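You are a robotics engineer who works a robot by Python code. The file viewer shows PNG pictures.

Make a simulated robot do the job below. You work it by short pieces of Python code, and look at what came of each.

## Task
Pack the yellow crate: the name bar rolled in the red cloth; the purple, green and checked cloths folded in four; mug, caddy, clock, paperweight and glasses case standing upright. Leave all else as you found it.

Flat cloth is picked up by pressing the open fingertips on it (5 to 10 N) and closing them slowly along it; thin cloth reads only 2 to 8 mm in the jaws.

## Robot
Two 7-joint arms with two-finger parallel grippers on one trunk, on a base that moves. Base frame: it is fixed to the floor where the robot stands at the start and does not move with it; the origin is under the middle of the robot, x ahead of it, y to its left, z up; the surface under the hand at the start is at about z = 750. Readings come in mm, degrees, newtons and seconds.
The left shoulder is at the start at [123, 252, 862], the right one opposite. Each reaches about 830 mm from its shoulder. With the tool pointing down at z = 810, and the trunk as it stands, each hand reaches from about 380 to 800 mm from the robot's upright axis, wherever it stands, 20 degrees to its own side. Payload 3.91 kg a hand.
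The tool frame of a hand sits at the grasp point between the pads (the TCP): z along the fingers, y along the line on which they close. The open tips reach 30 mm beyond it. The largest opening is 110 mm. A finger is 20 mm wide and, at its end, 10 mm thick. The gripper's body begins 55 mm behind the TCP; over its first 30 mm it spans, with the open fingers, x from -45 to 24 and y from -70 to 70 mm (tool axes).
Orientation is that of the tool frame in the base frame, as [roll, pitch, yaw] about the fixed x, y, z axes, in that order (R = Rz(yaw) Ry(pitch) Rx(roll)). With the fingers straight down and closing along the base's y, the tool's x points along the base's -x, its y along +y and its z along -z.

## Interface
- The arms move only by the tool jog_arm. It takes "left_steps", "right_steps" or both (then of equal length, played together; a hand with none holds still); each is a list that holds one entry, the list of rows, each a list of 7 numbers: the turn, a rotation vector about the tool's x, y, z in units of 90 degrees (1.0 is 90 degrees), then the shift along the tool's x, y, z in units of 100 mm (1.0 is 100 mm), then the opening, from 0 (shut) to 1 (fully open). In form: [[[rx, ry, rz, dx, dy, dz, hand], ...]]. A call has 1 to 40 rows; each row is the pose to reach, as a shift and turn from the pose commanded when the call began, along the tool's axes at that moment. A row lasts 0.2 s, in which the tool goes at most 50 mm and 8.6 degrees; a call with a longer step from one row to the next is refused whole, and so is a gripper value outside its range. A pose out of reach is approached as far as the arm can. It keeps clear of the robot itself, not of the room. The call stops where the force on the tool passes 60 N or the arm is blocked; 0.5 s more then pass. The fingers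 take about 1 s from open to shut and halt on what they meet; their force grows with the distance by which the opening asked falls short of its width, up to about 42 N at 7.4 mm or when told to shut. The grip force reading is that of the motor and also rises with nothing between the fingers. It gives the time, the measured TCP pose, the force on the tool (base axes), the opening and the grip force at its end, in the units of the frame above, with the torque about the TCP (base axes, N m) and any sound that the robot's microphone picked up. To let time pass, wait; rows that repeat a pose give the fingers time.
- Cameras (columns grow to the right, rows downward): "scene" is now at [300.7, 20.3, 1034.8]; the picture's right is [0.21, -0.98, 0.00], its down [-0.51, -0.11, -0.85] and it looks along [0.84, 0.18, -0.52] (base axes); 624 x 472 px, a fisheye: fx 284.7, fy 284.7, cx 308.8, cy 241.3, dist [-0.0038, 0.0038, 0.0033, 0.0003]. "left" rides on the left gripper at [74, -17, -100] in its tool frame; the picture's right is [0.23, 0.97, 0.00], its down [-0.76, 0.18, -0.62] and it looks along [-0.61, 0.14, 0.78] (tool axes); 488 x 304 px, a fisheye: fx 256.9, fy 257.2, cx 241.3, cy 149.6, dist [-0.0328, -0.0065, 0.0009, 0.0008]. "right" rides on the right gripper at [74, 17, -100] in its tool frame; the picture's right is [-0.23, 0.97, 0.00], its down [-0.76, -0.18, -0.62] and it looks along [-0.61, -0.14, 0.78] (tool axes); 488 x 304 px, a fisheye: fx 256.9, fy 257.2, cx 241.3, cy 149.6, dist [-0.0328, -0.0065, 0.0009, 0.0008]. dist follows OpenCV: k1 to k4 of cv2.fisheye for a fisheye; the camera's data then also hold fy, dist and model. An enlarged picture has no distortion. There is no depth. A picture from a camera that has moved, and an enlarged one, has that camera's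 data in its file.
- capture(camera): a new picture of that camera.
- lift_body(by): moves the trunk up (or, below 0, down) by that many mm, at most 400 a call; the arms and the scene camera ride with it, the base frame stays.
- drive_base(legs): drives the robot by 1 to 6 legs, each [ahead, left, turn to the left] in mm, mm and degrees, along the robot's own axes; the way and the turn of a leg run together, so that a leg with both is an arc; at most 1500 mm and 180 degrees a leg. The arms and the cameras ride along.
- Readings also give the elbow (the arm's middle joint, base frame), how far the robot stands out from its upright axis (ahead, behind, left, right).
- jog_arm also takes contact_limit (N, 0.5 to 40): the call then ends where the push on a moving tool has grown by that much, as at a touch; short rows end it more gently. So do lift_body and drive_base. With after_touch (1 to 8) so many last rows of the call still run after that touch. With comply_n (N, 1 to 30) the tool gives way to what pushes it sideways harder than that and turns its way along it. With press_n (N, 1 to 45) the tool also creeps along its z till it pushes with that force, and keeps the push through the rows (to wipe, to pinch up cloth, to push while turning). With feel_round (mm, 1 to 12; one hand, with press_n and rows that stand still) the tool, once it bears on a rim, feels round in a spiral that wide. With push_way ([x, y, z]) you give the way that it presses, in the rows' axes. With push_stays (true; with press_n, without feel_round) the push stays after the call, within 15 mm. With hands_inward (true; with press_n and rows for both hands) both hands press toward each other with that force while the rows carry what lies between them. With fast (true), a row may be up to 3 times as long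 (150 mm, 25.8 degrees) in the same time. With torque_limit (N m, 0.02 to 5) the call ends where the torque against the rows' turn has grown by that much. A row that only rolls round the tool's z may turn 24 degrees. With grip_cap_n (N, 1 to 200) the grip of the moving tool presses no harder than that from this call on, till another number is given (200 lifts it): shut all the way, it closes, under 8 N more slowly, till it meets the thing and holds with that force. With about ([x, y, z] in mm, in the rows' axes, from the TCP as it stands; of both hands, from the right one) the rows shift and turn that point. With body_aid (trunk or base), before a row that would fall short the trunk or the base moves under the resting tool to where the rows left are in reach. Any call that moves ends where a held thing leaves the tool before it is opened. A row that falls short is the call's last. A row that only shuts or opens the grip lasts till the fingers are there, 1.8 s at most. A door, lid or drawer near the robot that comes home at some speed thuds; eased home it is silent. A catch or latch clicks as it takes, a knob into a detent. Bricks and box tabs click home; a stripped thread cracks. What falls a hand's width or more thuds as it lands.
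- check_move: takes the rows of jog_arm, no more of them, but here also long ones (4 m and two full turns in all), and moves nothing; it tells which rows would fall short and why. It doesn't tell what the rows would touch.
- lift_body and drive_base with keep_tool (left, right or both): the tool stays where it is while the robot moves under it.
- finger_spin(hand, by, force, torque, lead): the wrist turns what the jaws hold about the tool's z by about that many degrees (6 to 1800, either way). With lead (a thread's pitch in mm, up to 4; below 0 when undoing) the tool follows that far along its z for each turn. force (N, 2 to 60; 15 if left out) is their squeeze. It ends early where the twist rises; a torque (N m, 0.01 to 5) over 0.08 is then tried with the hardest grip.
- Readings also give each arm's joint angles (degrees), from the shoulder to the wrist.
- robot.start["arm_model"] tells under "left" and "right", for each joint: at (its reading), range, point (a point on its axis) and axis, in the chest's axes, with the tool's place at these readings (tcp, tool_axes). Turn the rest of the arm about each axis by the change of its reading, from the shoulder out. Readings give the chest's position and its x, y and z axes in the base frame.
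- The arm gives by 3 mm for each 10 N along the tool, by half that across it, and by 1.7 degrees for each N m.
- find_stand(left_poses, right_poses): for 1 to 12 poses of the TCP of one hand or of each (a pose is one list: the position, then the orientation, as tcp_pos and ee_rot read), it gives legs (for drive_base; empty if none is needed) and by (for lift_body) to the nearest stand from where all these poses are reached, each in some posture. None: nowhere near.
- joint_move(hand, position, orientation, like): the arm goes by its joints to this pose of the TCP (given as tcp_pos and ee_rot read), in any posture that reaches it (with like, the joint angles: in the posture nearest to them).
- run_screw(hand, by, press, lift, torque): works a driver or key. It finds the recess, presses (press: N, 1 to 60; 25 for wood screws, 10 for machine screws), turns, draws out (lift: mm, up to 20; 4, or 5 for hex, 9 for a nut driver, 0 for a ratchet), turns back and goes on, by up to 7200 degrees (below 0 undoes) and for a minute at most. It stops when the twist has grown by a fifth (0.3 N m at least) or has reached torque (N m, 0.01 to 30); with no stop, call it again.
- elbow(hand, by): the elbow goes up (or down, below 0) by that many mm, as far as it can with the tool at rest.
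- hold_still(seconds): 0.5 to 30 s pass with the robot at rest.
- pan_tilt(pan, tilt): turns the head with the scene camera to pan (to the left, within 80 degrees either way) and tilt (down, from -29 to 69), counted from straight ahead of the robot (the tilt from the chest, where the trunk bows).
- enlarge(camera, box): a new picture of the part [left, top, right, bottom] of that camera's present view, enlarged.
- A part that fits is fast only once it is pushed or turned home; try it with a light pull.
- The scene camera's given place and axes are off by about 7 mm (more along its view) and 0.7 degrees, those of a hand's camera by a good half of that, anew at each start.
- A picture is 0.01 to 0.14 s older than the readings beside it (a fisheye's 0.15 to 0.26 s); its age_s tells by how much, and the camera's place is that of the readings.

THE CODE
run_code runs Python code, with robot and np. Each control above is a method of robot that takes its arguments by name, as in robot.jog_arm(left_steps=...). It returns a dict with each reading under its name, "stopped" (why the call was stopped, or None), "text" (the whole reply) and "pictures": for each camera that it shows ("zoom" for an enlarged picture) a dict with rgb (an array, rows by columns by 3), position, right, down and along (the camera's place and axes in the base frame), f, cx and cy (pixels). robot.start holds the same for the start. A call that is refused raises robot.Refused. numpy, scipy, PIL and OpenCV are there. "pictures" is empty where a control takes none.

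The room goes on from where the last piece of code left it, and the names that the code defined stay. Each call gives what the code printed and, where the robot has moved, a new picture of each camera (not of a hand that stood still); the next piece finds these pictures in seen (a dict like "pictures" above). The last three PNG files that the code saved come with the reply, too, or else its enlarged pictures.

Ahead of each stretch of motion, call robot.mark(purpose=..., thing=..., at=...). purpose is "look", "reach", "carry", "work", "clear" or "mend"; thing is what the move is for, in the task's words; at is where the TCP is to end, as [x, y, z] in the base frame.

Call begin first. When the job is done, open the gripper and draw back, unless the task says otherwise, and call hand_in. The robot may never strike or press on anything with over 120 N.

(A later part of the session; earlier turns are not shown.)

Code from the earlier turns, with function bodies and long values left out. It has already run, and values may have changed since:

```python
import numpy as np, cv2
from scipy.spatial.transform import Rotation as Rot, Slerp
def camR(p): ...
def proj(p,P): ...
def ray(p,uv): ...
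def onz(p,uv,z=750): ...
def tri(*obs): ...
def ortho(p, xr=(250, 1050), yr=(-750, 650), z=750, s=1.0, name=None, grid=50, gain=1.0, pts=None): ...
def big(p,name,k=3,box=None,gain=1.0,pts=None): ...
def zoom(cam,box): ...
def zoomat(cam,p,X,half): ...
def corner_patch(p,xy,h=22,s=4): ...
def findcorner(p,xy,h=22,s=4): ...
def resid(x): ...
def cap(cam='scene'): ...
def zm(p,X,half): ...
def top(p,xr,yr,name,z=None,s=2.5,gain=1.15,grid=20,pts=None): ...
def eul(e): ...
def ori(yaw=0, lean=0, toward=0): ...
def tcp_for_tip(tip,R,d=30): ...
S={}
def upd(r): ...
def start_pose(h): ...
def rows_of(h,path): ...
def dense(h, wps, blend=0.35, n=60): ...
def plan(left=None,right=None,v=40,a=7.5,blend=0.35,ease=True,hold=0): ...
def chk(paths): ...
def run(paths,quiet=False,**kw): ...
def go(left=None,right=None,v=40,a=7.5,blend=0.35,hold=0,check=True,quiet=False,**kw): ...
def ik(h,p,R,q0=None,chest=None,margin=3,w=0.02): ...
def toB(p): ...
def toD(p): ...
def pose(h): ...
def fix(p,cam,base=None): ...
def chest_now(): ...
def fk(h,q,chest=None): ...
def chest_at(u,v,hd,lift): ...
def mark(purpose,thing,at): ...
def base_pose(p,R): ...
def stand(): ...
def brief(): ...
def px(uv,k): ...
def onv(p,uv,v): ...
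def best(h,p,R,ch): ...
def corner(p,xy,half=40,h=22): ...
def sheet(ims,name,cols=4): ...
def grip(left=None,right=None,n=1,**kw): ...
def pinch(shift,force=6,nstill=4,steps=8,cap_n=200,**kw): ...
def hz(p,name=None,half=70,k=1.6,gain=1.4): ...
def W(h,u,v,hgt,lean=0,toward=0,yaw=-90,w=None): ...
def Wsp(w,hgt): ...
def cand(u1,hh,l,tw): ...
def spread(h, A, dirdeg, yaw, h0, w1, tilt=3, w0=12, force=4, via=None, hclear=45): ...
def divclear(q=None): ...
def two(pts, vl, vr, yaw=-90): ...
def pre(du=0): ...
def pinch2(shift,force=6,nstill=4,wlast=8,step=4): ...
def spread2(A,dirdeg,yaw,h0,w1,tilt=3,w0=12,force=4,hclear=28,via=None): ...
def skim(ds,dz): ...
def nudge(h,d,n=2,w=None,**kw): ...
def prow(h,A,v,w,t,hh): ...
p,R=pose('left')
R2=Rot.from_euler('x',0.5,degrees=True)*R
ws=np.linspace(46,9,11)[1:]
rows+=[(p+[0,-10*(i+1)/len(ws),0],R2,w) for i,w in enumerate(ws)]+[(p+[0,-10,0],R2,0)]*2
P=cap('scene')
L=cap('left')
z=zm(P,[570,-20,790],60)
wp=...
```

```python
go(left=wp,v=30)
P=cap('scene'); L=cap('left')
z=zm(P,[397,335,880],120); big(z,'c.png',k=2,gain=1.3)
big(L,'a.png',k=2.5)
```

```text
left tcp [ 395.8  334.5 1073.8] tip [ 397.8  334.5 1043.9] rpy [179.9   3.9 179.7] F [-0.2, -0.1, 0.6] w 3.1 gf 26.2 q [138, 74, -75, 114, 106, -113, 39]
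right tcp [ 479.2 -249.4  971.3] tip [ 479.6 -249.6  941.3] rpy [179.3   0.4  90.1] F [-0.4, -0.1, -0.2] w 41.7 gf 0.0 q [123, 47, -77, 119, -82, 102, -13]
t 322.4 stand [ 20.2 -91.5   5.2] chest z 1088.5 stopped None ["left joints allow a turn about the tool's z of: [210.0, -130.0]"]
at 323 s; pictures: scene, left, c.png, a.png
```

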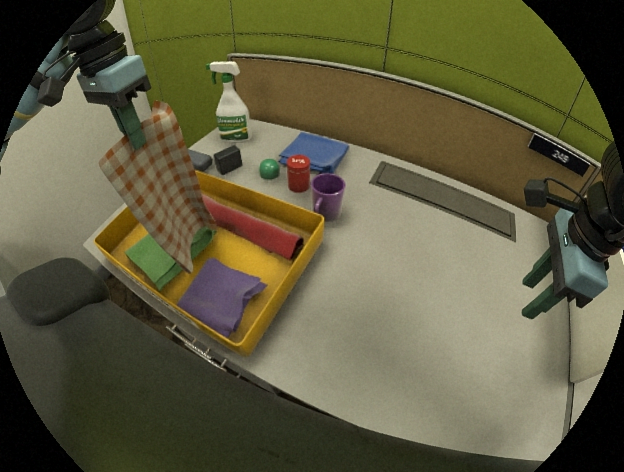

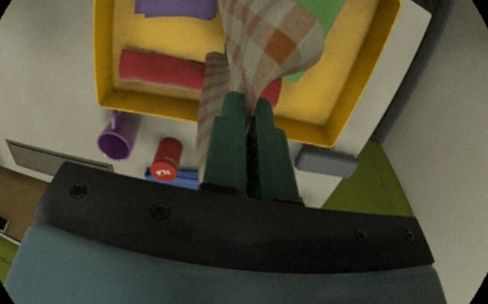

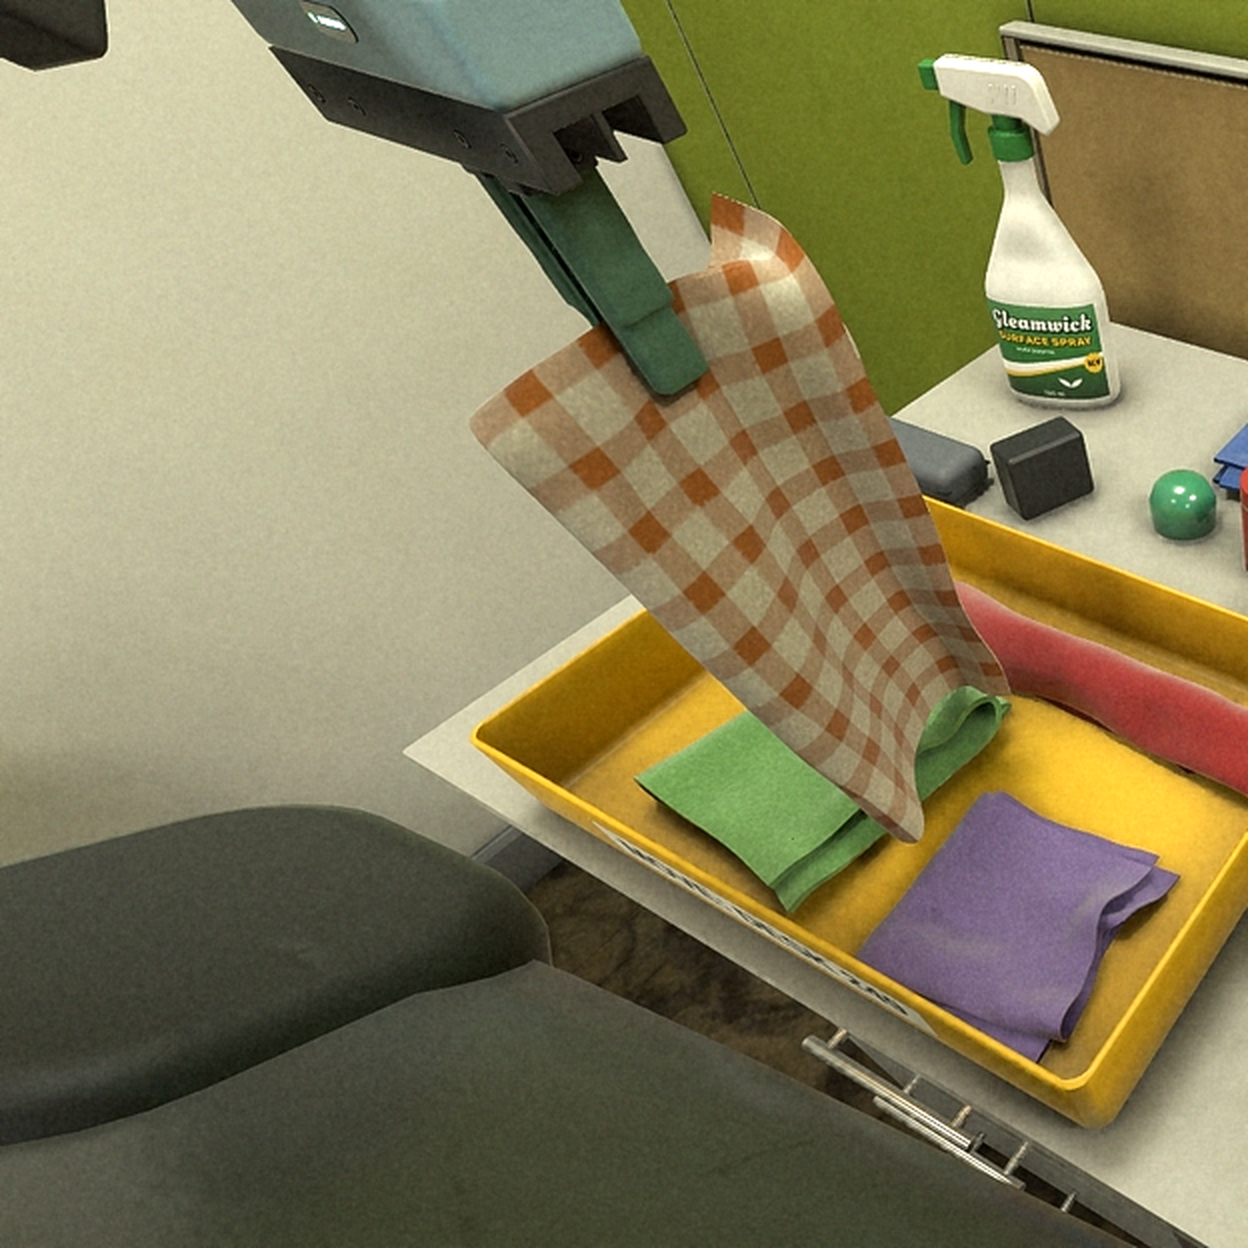

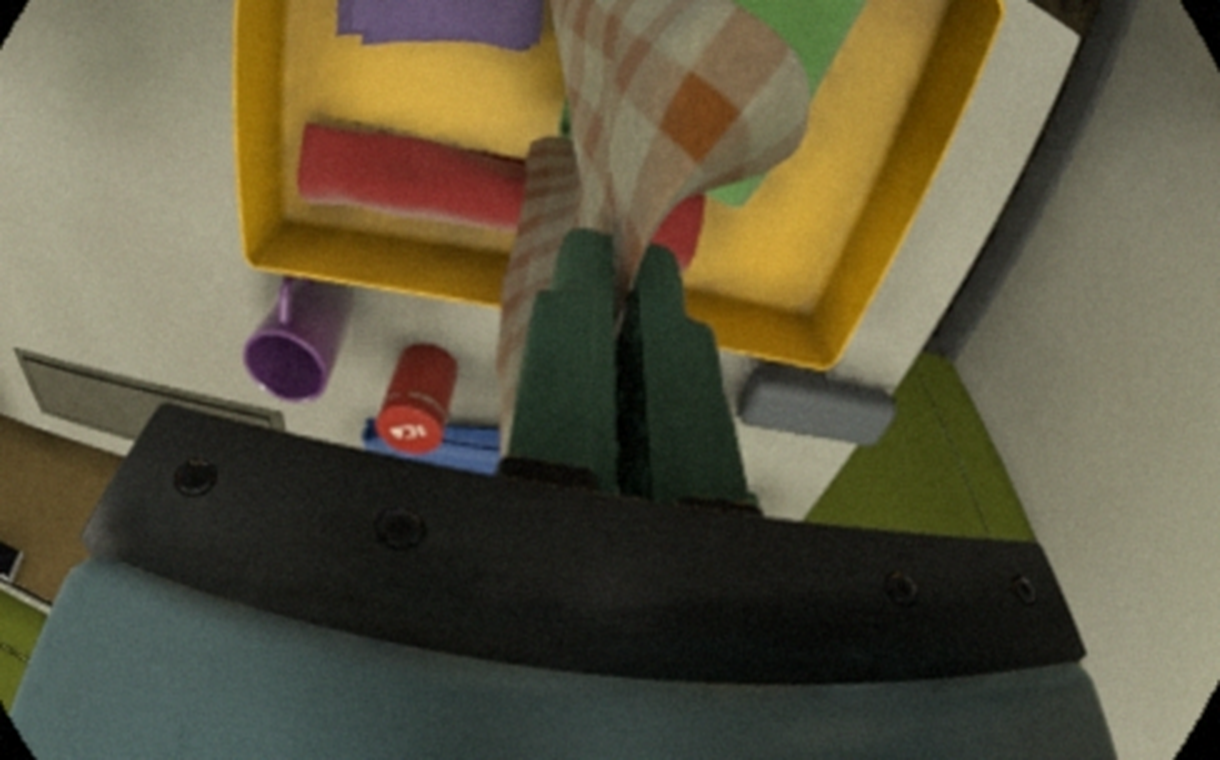

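```python
mark('work','checked cloth',W('left',397,446,172,yaw=0)[0])
pts=[(336,268,2),(337,255,1),(358,244,0),(388,227,0),(418,200,0),(444,172,0)]
go(left=[W('left',396,v_,h_,l,180,yaw=0) for v_,h_,l in pts],v=16)
P=cap('scene'); L=cap('left')
z=zm(P,[397,390,820],90); big(z,'a.png',k=2,gain=1.3)
top(L,(270,590),(200,560),'c.png',z=778)
```

```text
left tcp [396.  443.7 949.5] tip [396.  443.8 919.5] rpy [ 179.8   -0.1 -179.7] F [-0.2, -0.1, 0.5] w 3.1 gf 26.3 q [122, 85, -81, 107, 93, -100, 17]
right tcp [ 479.1 -249.3  971.4] tip [ 479.5 -249.5  941.4] rpy [179.3   0.4  90.1] F [-0.4, 0.0, -0.1] w 41.7 gf 0.0 q [123, 47, -77, 119, -82, 102, -13]
t 325.6 stand [ 20.2 -91.5   5.2] chest z 1088.5 stopped None ["left joints allow a turn about the tool's z of: [180.0, -150.0]"]
at 326 s; pictures: scene, left, a.png, c.png
```

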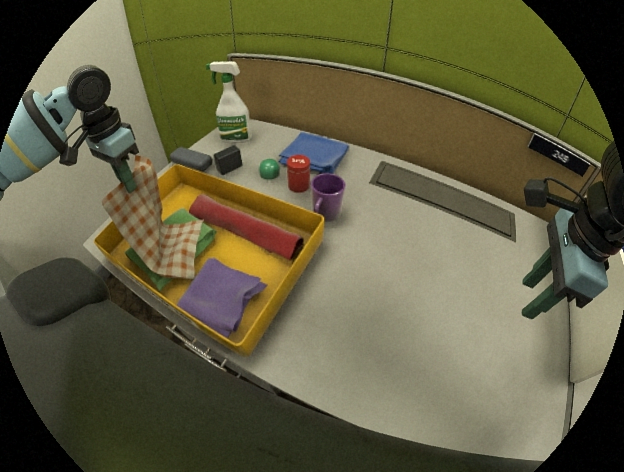

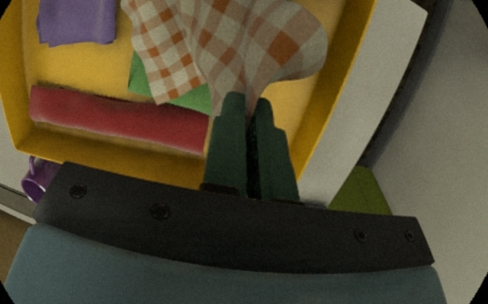

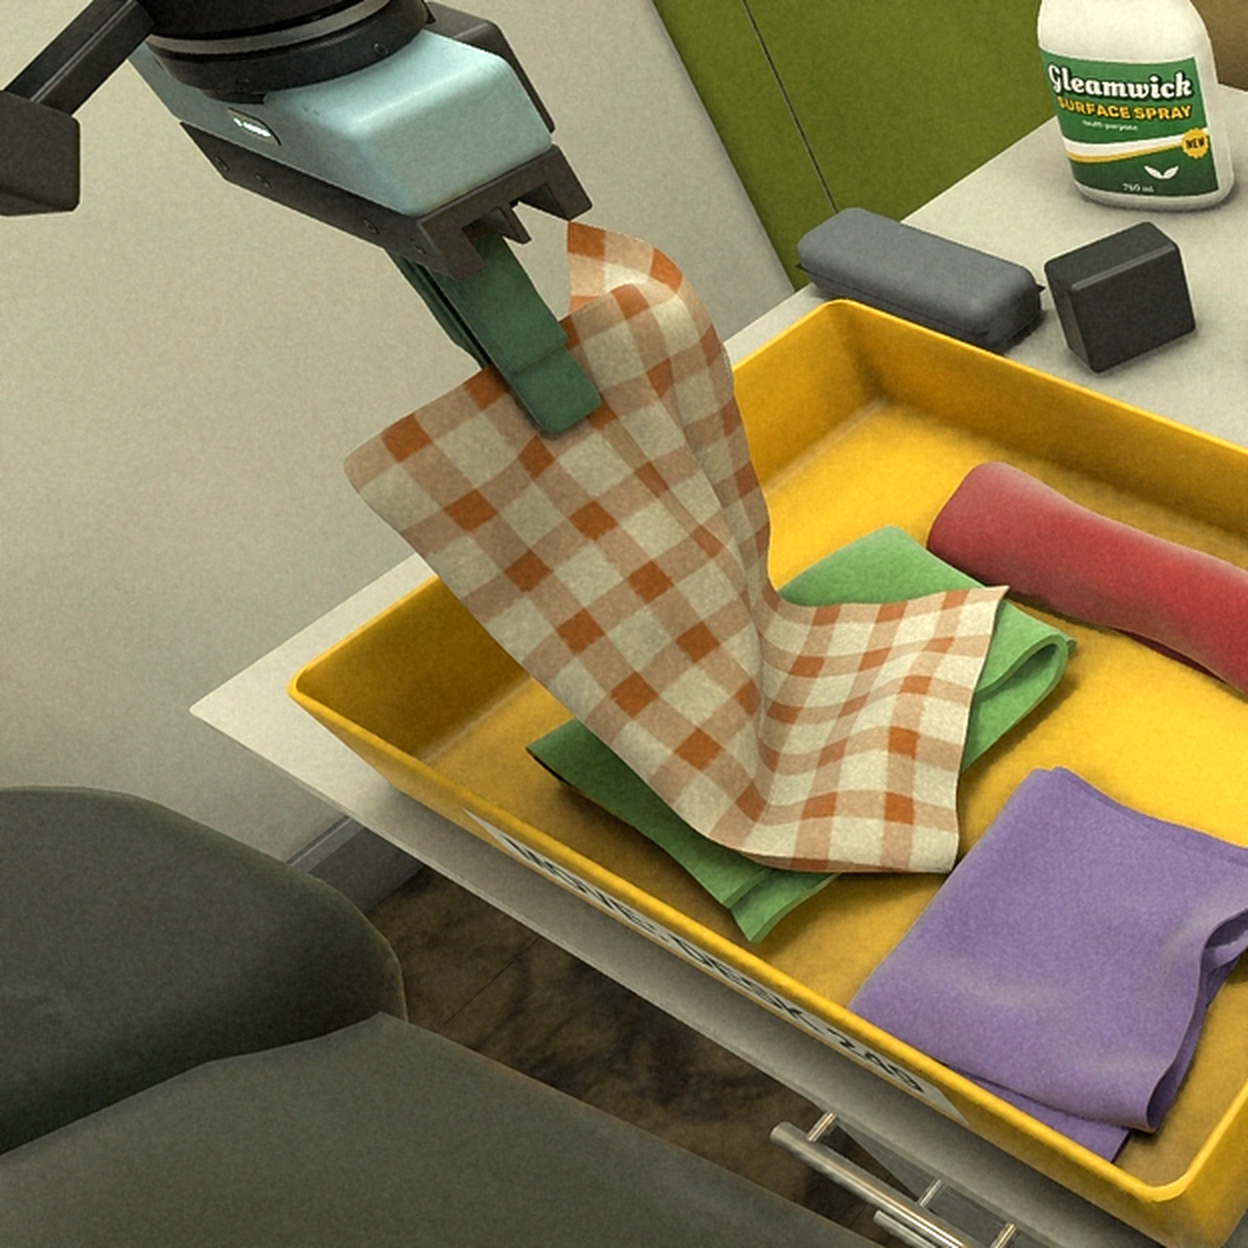

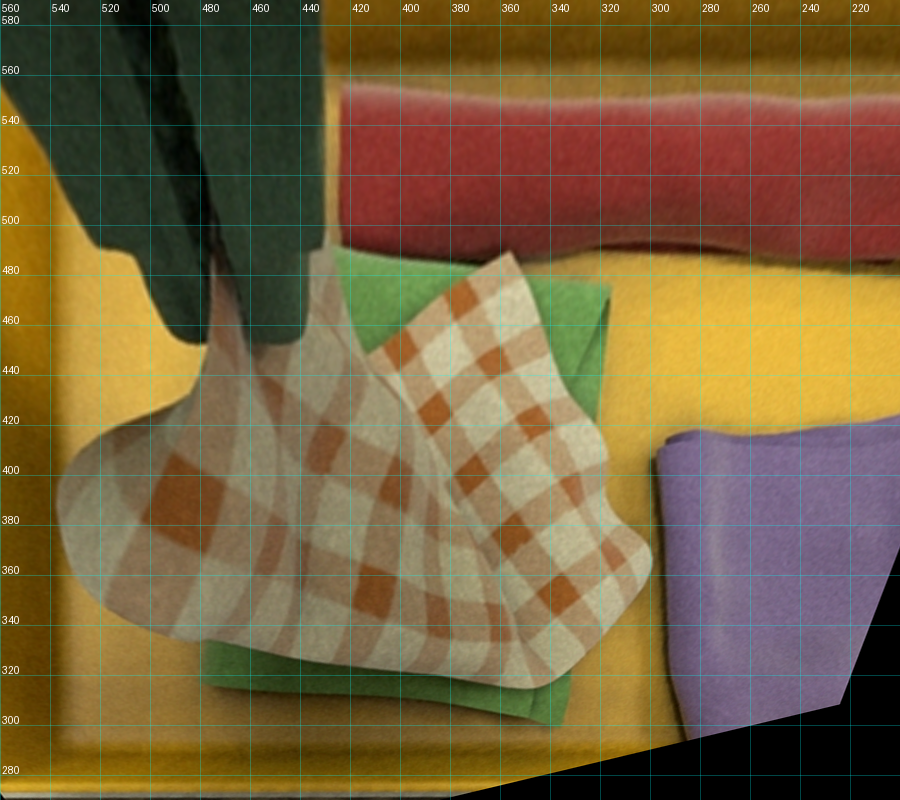

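```python
mark('mend','checked cloth',W('left',394,318,256,yaw=0)[0])
go(left=[W('left',396,395,205,yaw=0),W('left',395,345,240,yaw=0),W('left',394,318,258,2,180,yaw=0)],v=18)
P=cap('scene'); L=cap('left')
z=zm(P,[397,330,830],80); big(z,'a.png',k=2,gain=1.3)
top(L,(270,590),(200,560),'c.png',z=778)
```

```text
left tcp [ 393.3  317.6 1035.9] tip [ 394.2  317.6 1005.9] rpy [179.9   1.7 179.8] F [0.0, -0.3, 0.2] w 3.1 gf 26.3 q [134, 74, -77, 118, 105, -109, 42]
right tcp [ 479.  -248.9  971.4] tip [ 479.3 -249.1  941.4] rpy [179.3   0.4  90.1] F [-0.3, 0.0, -0.1] w 41.7 gf 0.0 q [123, 47, -77, 119, -83, 102, -13]
t 328.2 stand [ 20.2 -91.5   5.2] chest z 1088.7 stopped None ["left joints allow a turn about the tool's z of: [210.0, -130.0]"]
at 329 s; pictures: scene, left, a.png, c.png
```

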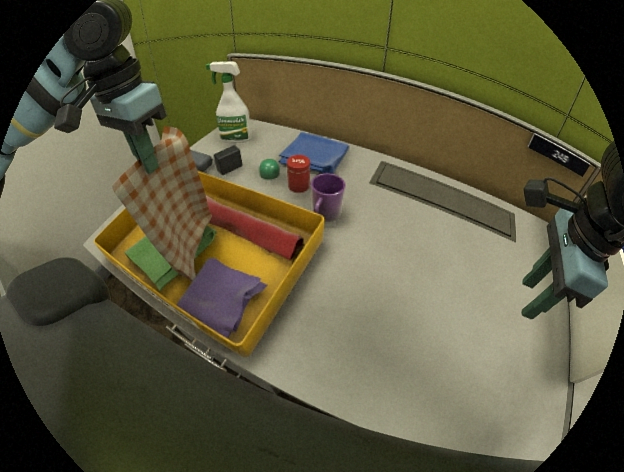

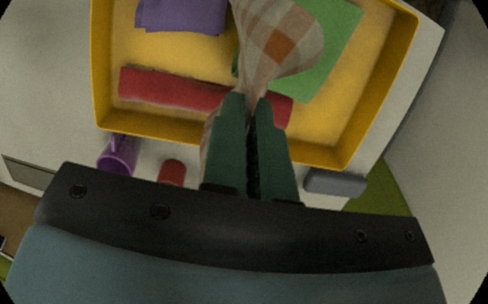

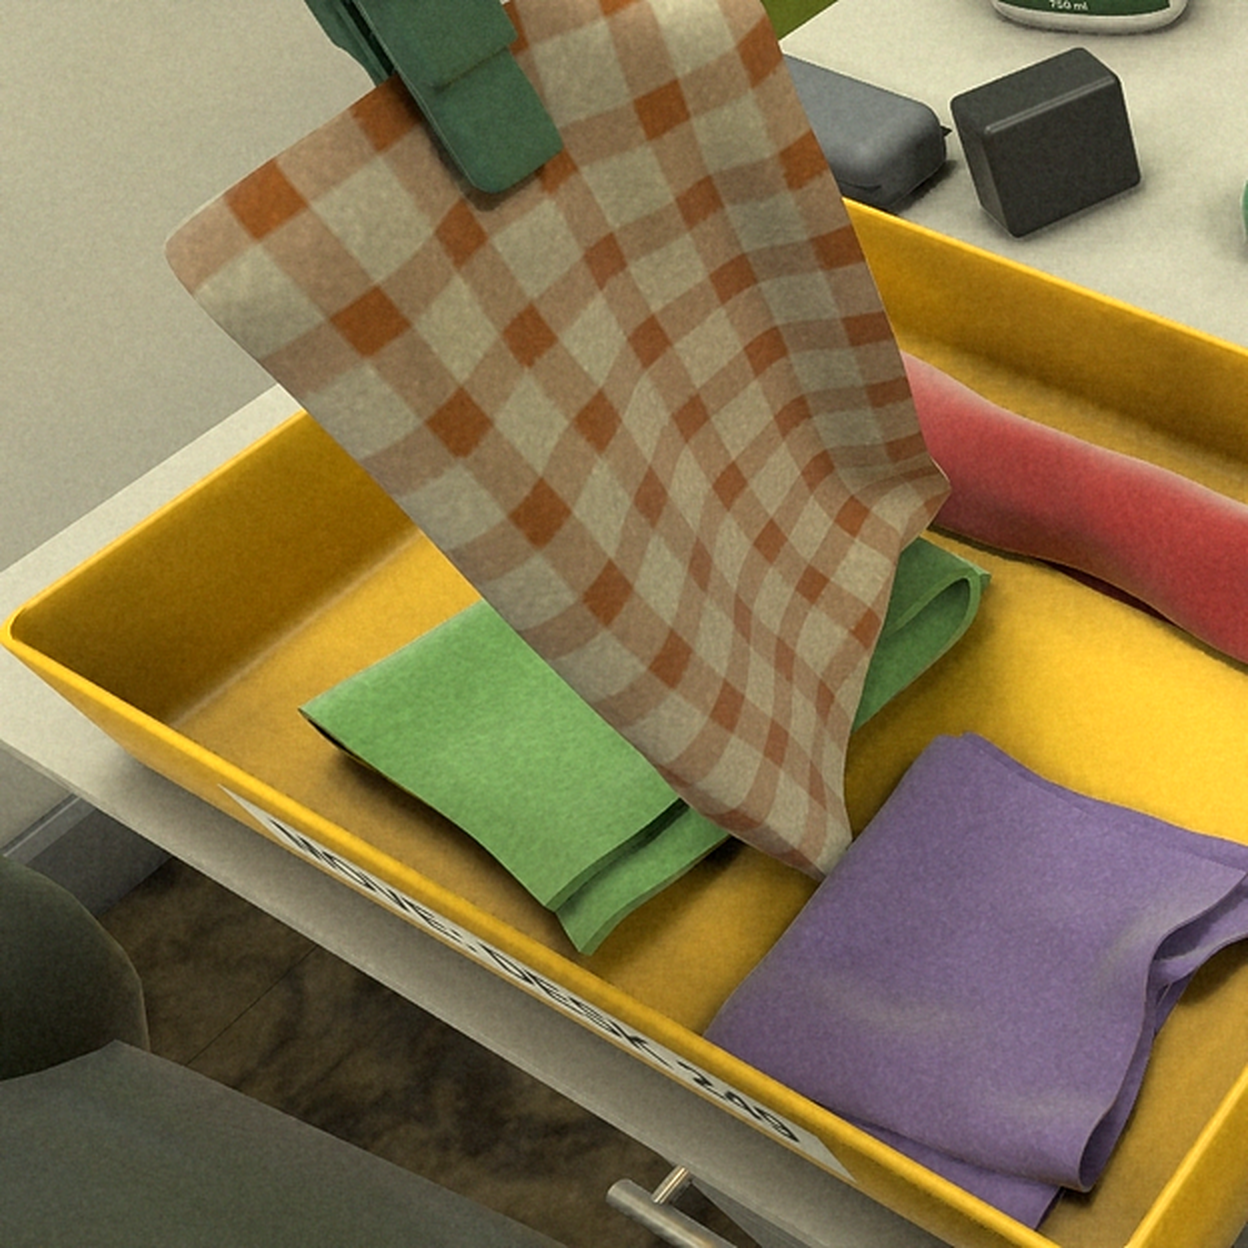

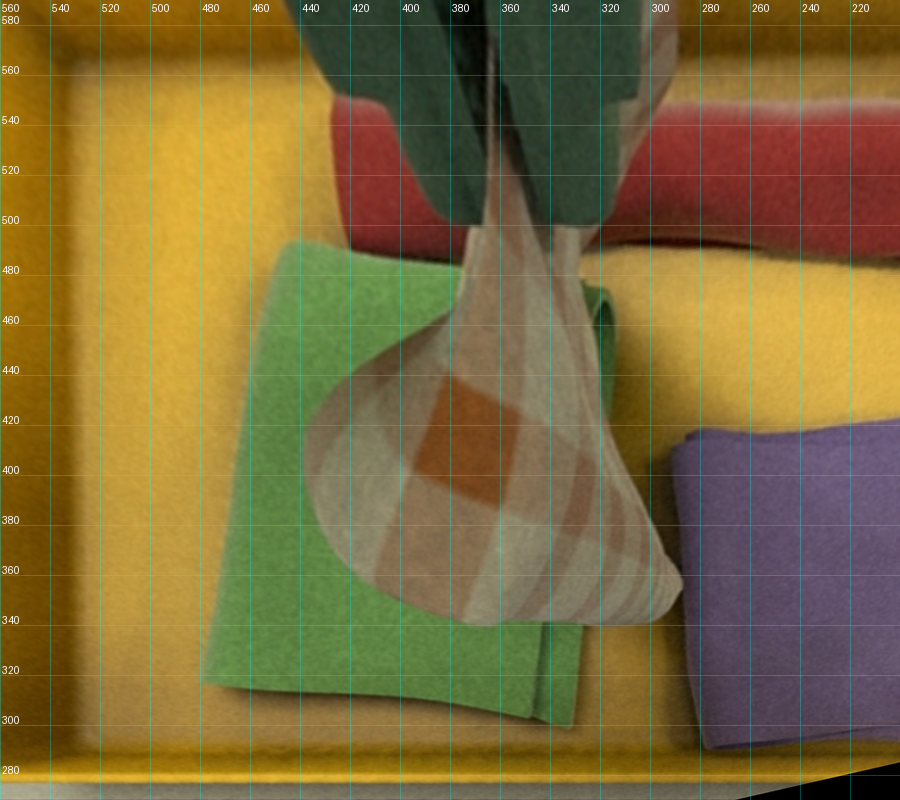

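```python
mark('mend','checked cloth',W('left',388,372,238,yaw=-10)[0])
go(left=[W('left',392,312,282,3,180,yaw=-5),W('left',388,280,282,3,180,yaw=-12),W('left',388,280,256,2,180,yaw=-12)],v=16,quiet=True)
P=cap('scene'); z=zm(P,[397,310,830],80); big(z,'b.png',k=1.6,gain=1.3)
go(left=[W('left',388,325,250,1,180,yaw=-12),W('left',390,372,238,yaw=-10)],v=16)
P=cap('scene'); L=cap('left')
z=zm(P,[397,350,820],80); big(z,'a.png',k=1.6,gain=1.3)
top(L,(270,590),(200,560),'c.png',z=778)
```

```text
left tcp [ 390.1  371.4 1015.4] tip [390.  371.4 985.4] rpy [-179.9    0.   169.7] F [0.1, 0.1, 0.3] w 3.1 gf 26.5 q [131, 80, -78, 114, 101, -109, 21]
right tcp [ 479.1 -249.   971.3] tip [ 479.4 -249.2  941.3] rpy [179.3   0.4  90.1] F [-0.3, -0.1, -0.1] w 41.7 gf 0.1 q [123, 47, -77, 119, -83, 102, -13]
t 334.0 stand [ 20.2 -91.5   5.2] chest z 1088.8 stopped None ["left joints allow a turn about the tool's z of: [190.0, -150.0]"]
at 335 s; pictures: scene, left, b.png, a.png, c.png
```

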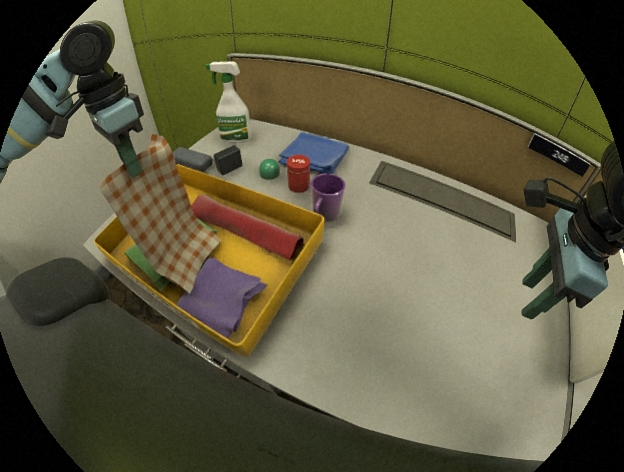

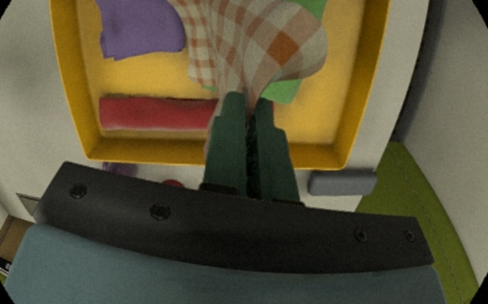

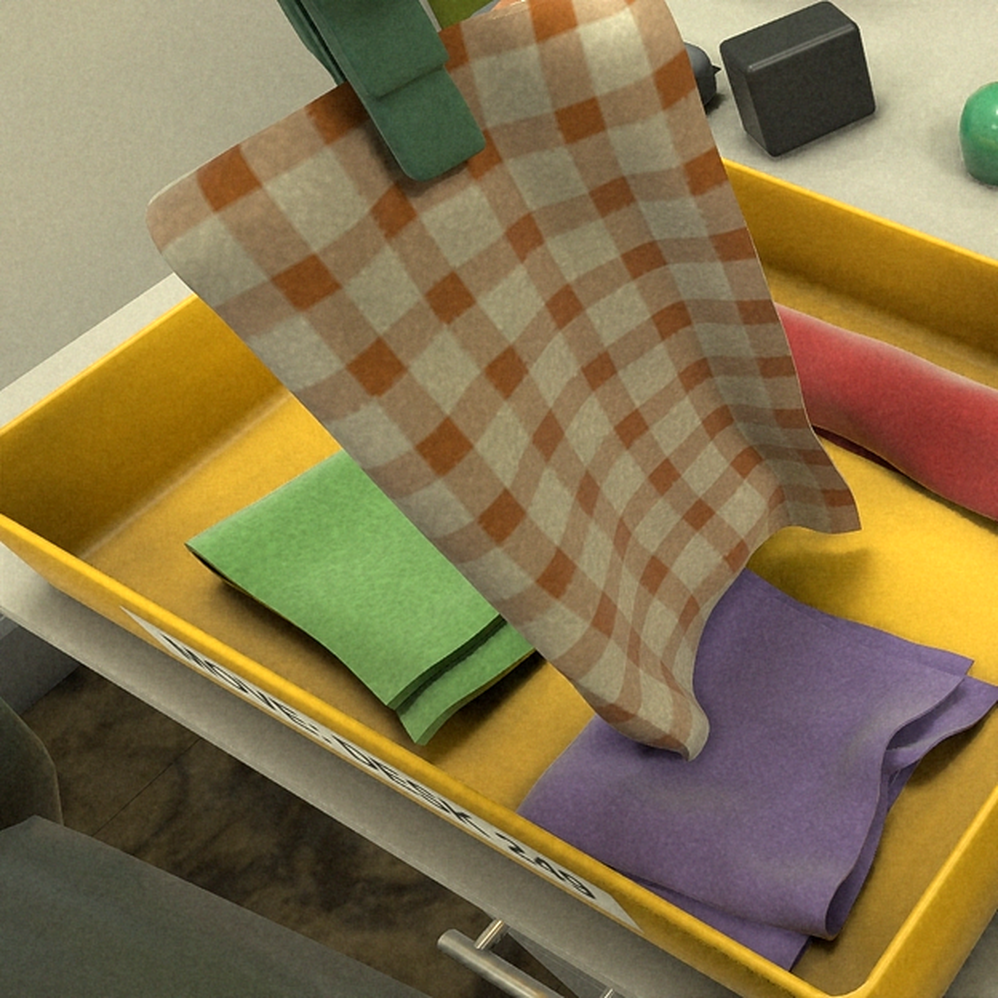

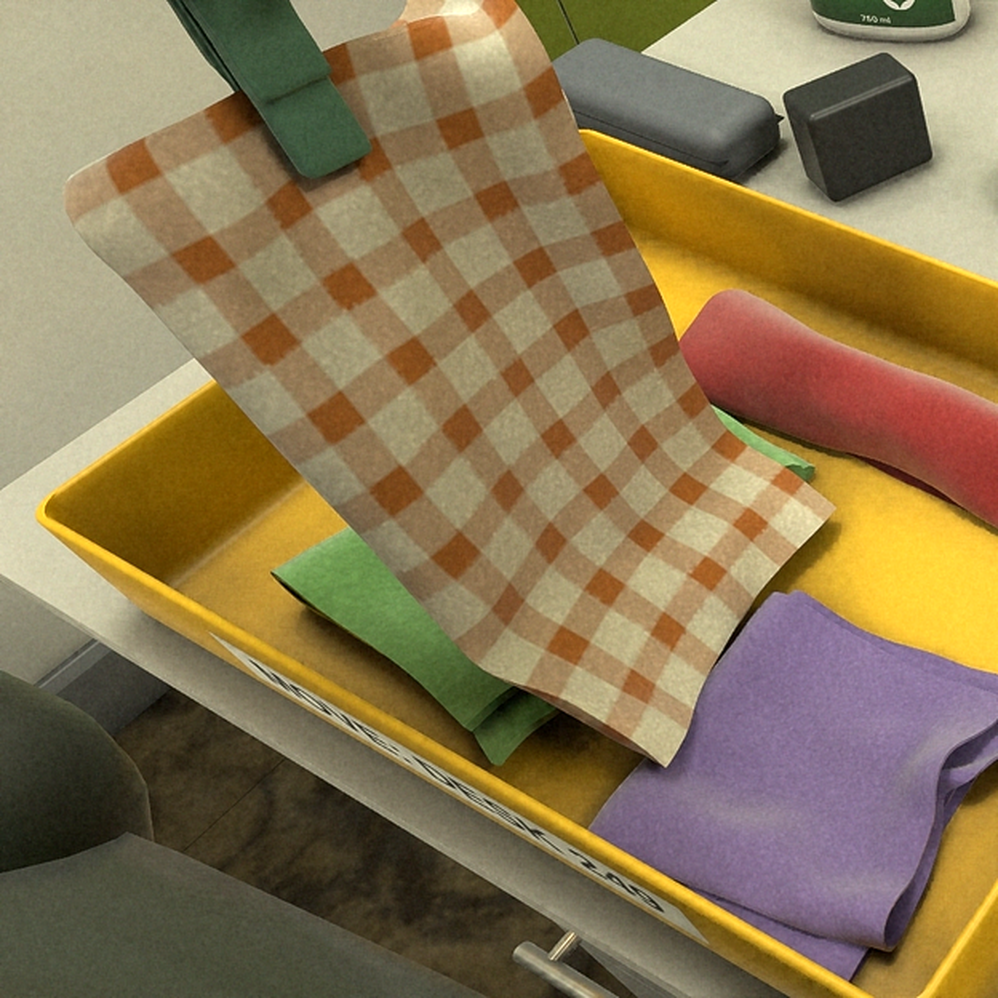

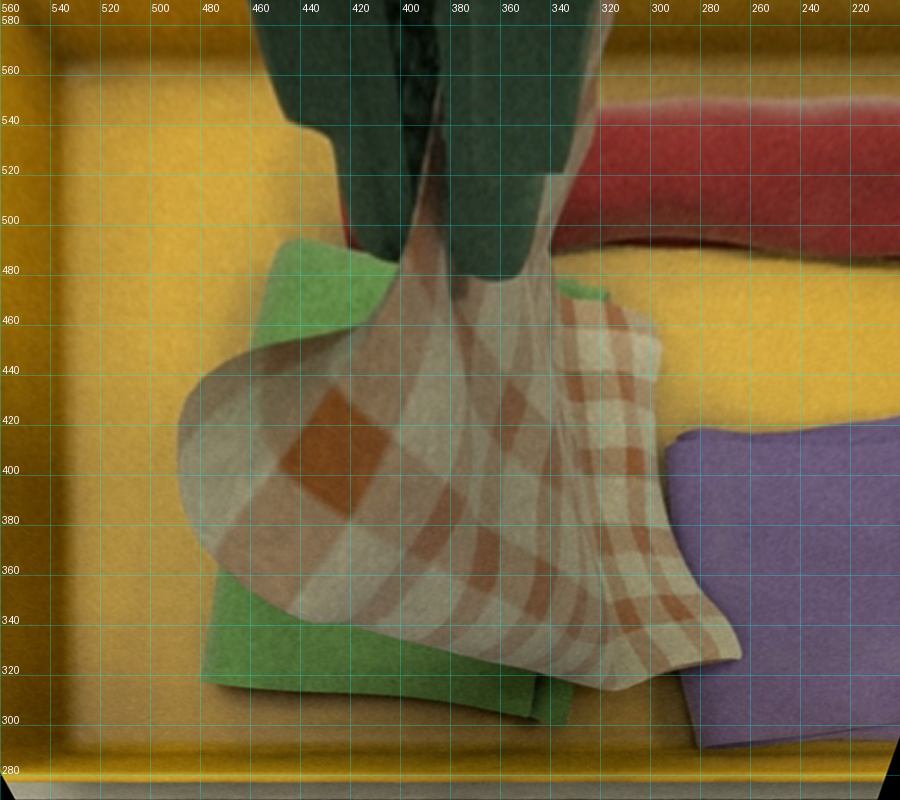

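```python
mark('work','checked cloth',W('left',396,452,188,yaw=-8)[0])
go(left=[W('left',393,405,228,yaw=-10),W('left',395,433,214,yaw=-9),W('left',397,452,188,yaw=-8)],v=16)
P=cap('scene'); L=cap('left')
z=zm(P,[397,390,820],80); big(z,'a.png',k=1.8,gain=1.3)
top(L,(270,590),(200,560),'c.png',z=780)
```

```text
left tcp [397.  452.5 965.4] tip [396.8 452.5 935.4] rpy [180.   -0.4 171.9] F [0.0, 0.0, 0.3] w 3.1 gf 26.0 q [124, 85, -80, 104, 94, -103, 7]
right tcp [ 479.  -249.   971.4] tip [ 479.3 -249.2  941.4] rpy [179.3   0.4  90.1] F [-0.4, 0.0, -0.2] w 41.7 gf 0.0 q [123, 47, -77, 119, -83, 102, -13]
t 336.7 stand [ 20.2 -91.5   5.2] chest z 1088.8 stopped None ["left joints allow a turn about the tool's z of: [180.0, -160.0]"]
at 337 s; pictures: scene, left, a.png, c.png
```

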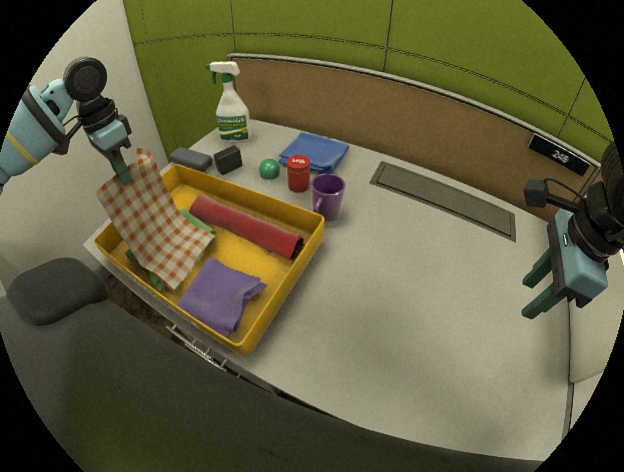

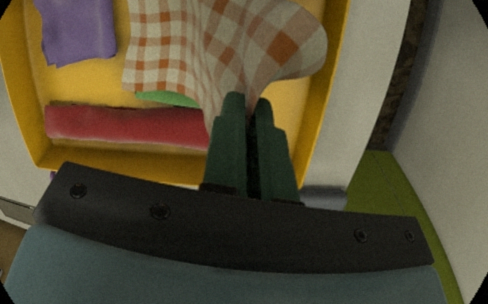

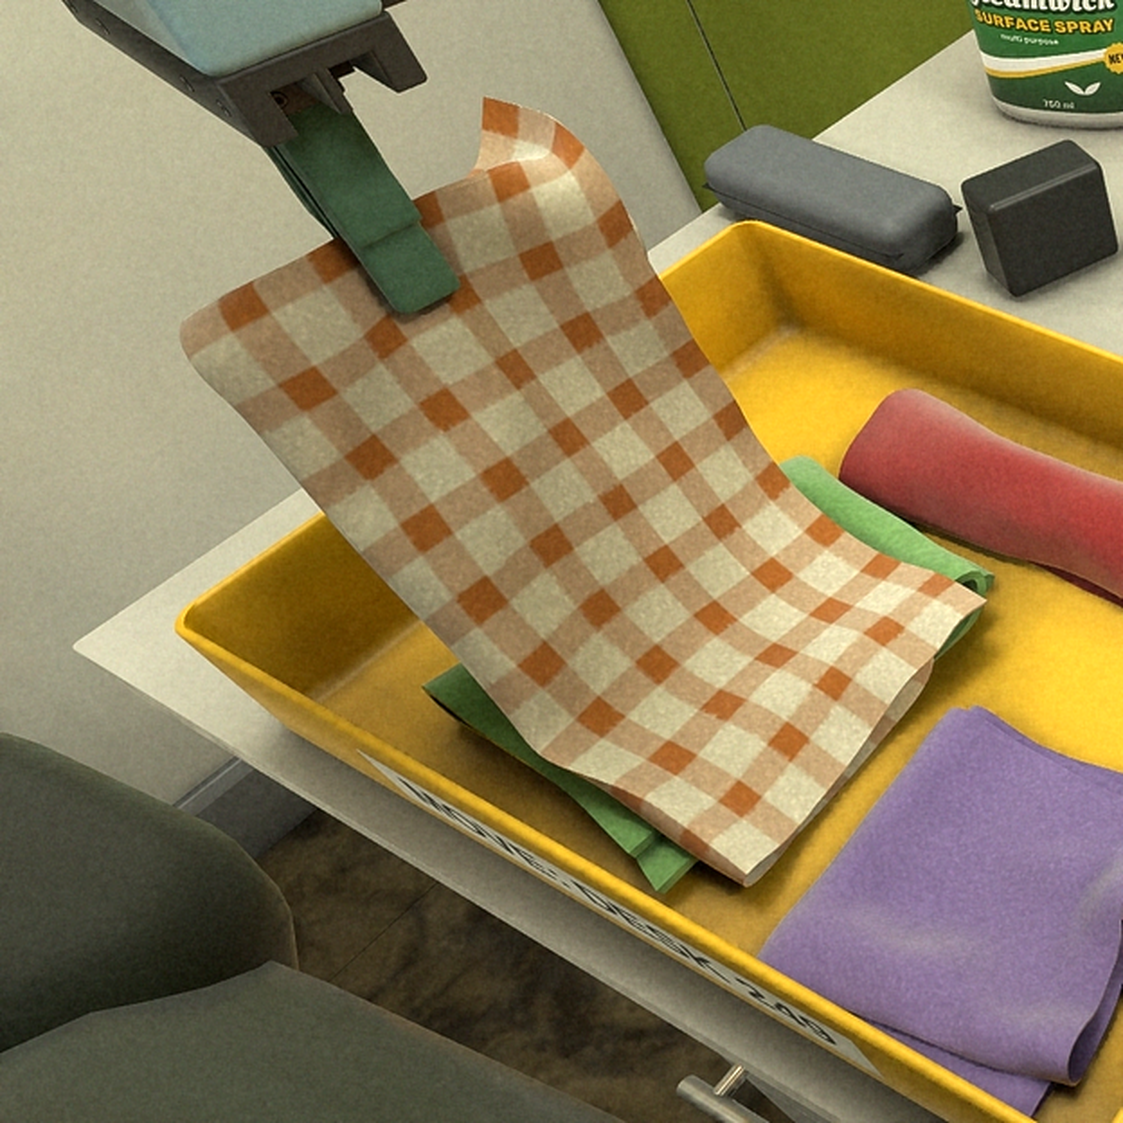

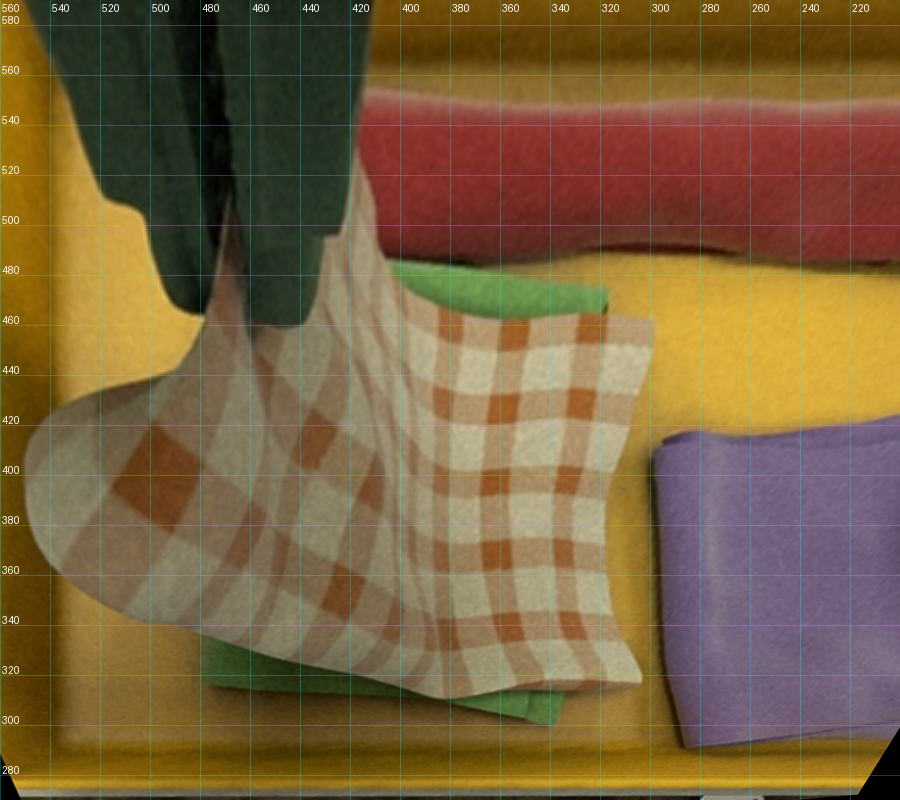

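```python
mark('work','checked cloth',W('left',391,378,46,15,270,yaw=0)[0])
pts=[(480,156,0,-5),(486,122,0,-3),(462,110,4,-2),(428,96,9,0),(398,74,13,0),(382,54,15,0)]
go(left=[W('left',392,v_,h_,l,270,yaw=y) for v_,h_,l,y in pts],v=16)
P=cap('scene'); L=cap('left')
z=zm(P,[395,390,795],65); big(z,'a.png',k=2,gain=1.3)
top(L,(270,590),(200,560),'c.png',z=783)
```

```text
left tcp [391.8 373.9 830.7] tip [391.8 381.7 801.7] rpy [164.9  -0.1 179.9] F [0.0, 0.1, 0.5] w 3.1 gf 26.0 q [112, 78, -92, 122, 71, -92, 40]
right tcp [ 479.  -249.   971.4] tip [ 479.3 -249.2  941.4] rpy [179.3   0.4  90.1] F [-0.5, -0.1, -0.1] w 41.7 gf 0.1 q [123, 47, -77, 119, -83, 102, -13]
t 340.5 stand [ 20.2 -91.5   5.2] chest z 1090.2 stopped None ["left joints allow a turn about the tool's z of: [210.0, -130.0]"]
at 341 s; pictures: scene, left, a.png, c.png
```

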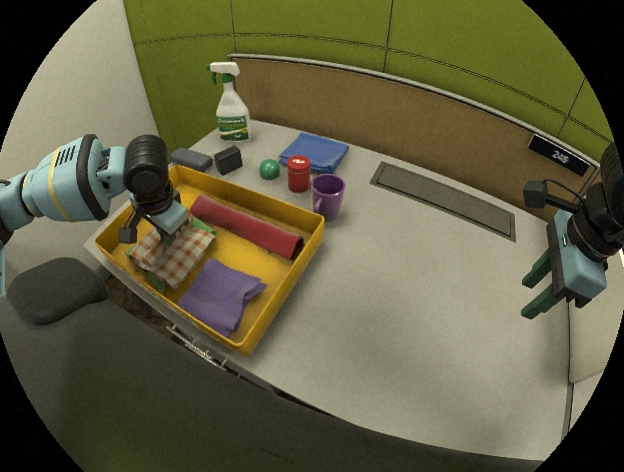

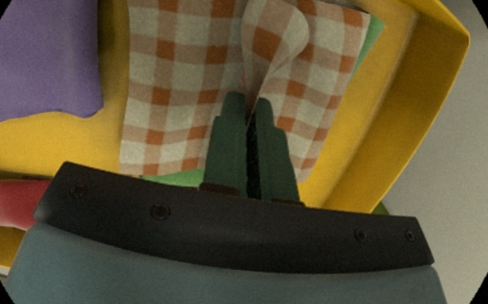

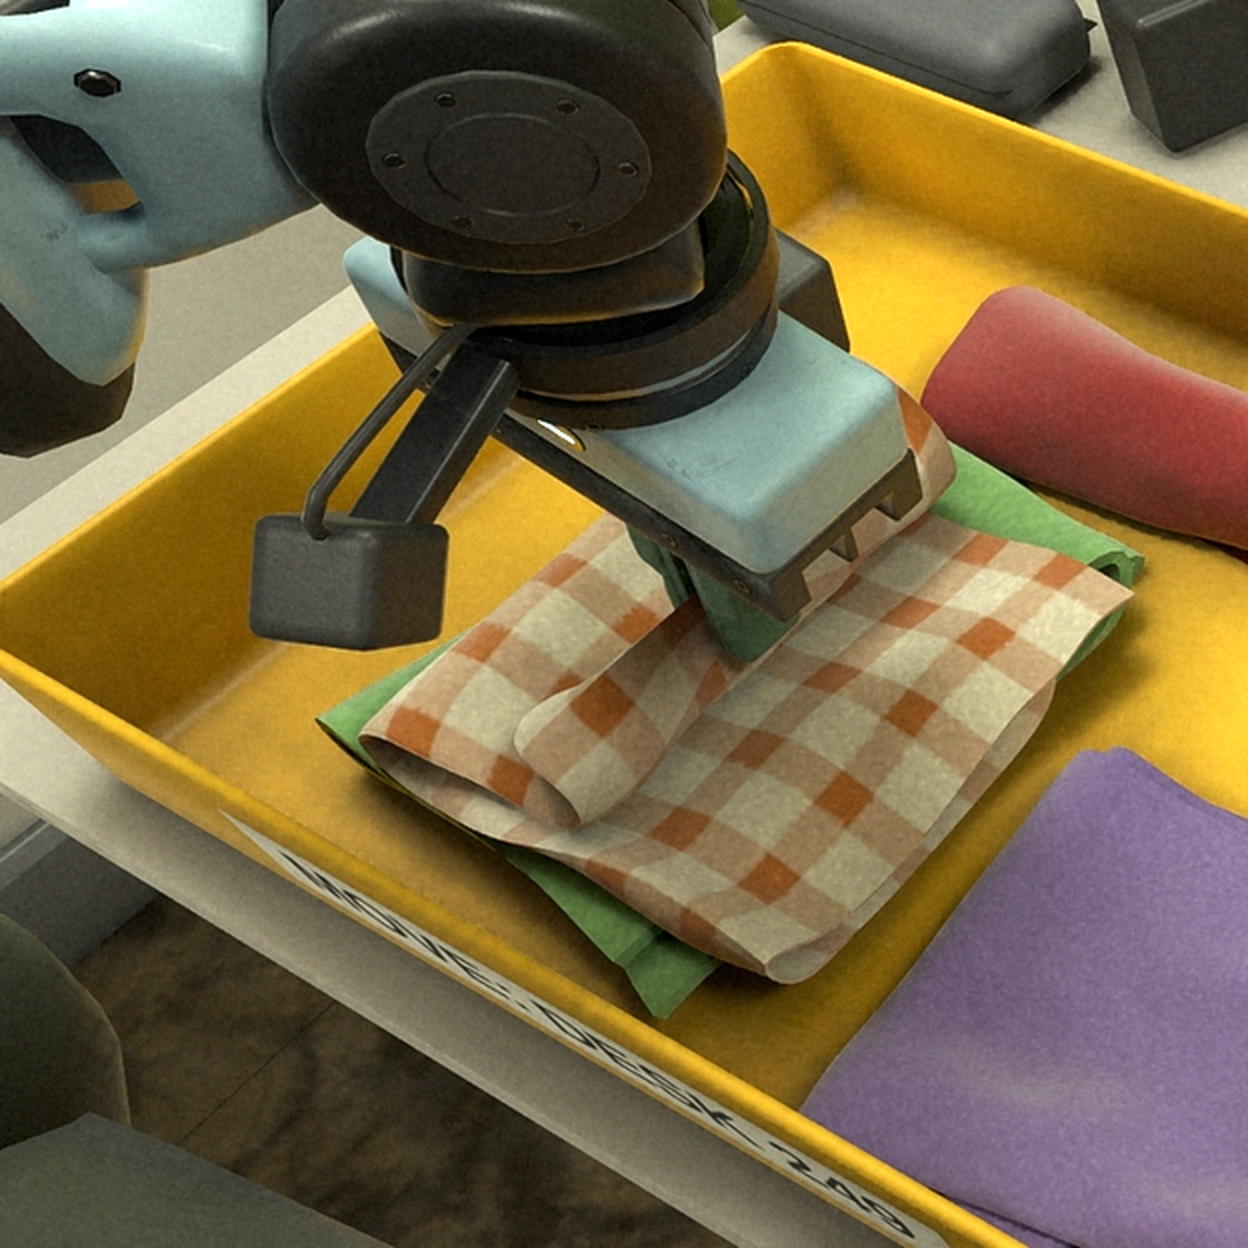

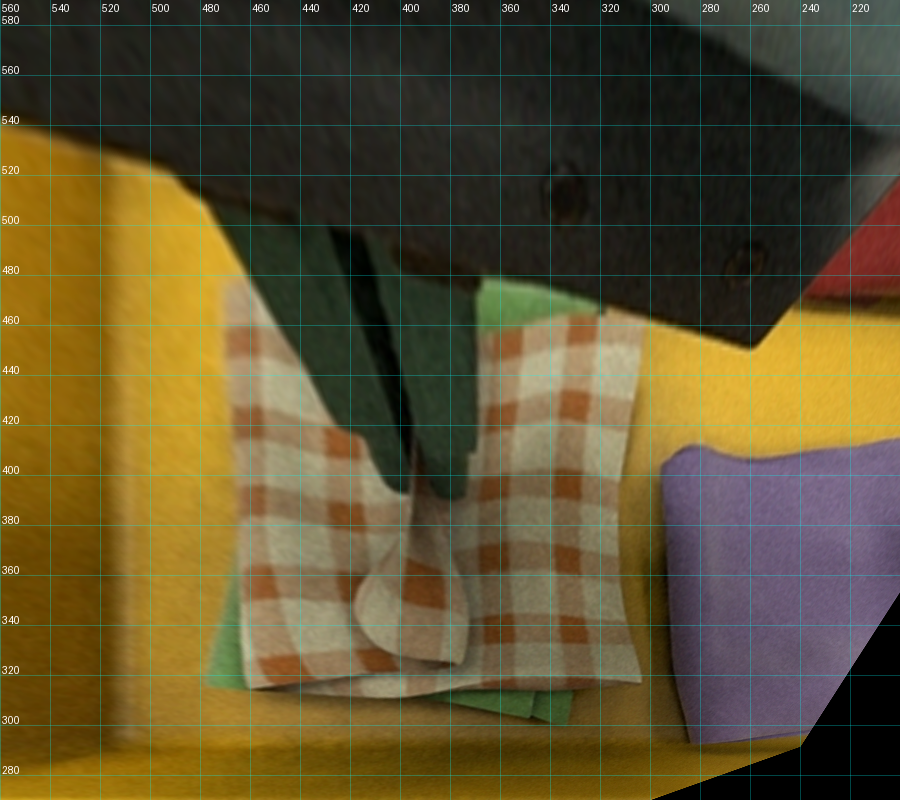

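```python
go(left=[W('left',391,371,44,18,270,yaw=0)],v=10,quiet=True)
mark('clear','checked cloth',W('left',391,400,100,0,270,yaw=0)[0])
go(left=[W('left',391,366,44,18,270,yaw=0,w=14),W('left',391,358,50,18,270,yaw=0,w=30),W('left',391,358,78,12,270,yaw=0,w=30),W('left',391,400,102,0,270,yaw=0,w=12)],v=16)
P=cap('scene'); L=cap('left')
z=zm(P,[395,390,795],65); big(z,'a.png',k=2,gain=1.3)
top(L,(270,590),(200,560),'c.png',z=790)
```

```text
left tcp [391.1 399.9 879.9] tip [391.  400.  849.9] rpy [ 179.9   -0.3 -179.9] F [0.0, -0.2, 0.5] w 10.9 gf 0.0 q [118, 85, -88, 115, 89, -89, 25]
right tcp [ 479.1 -249.   971.3] tip [ 479.4 -249.2  941.3] rpy [179.3   0.4  90.1] F [-0.4, 0.1, -0.2] w 41.7 gf 0.0 q [123, 47, -77, 119, -83, 102, -13]
t 343.8 stand [ 20.2 -91.5   5.2] chest z 1089.1 stopped None ["left joints allow a turn about the tool's z of: [190.0, -140.0]"]
at 344 s; pictures: scene, left, a.png, c.png
```

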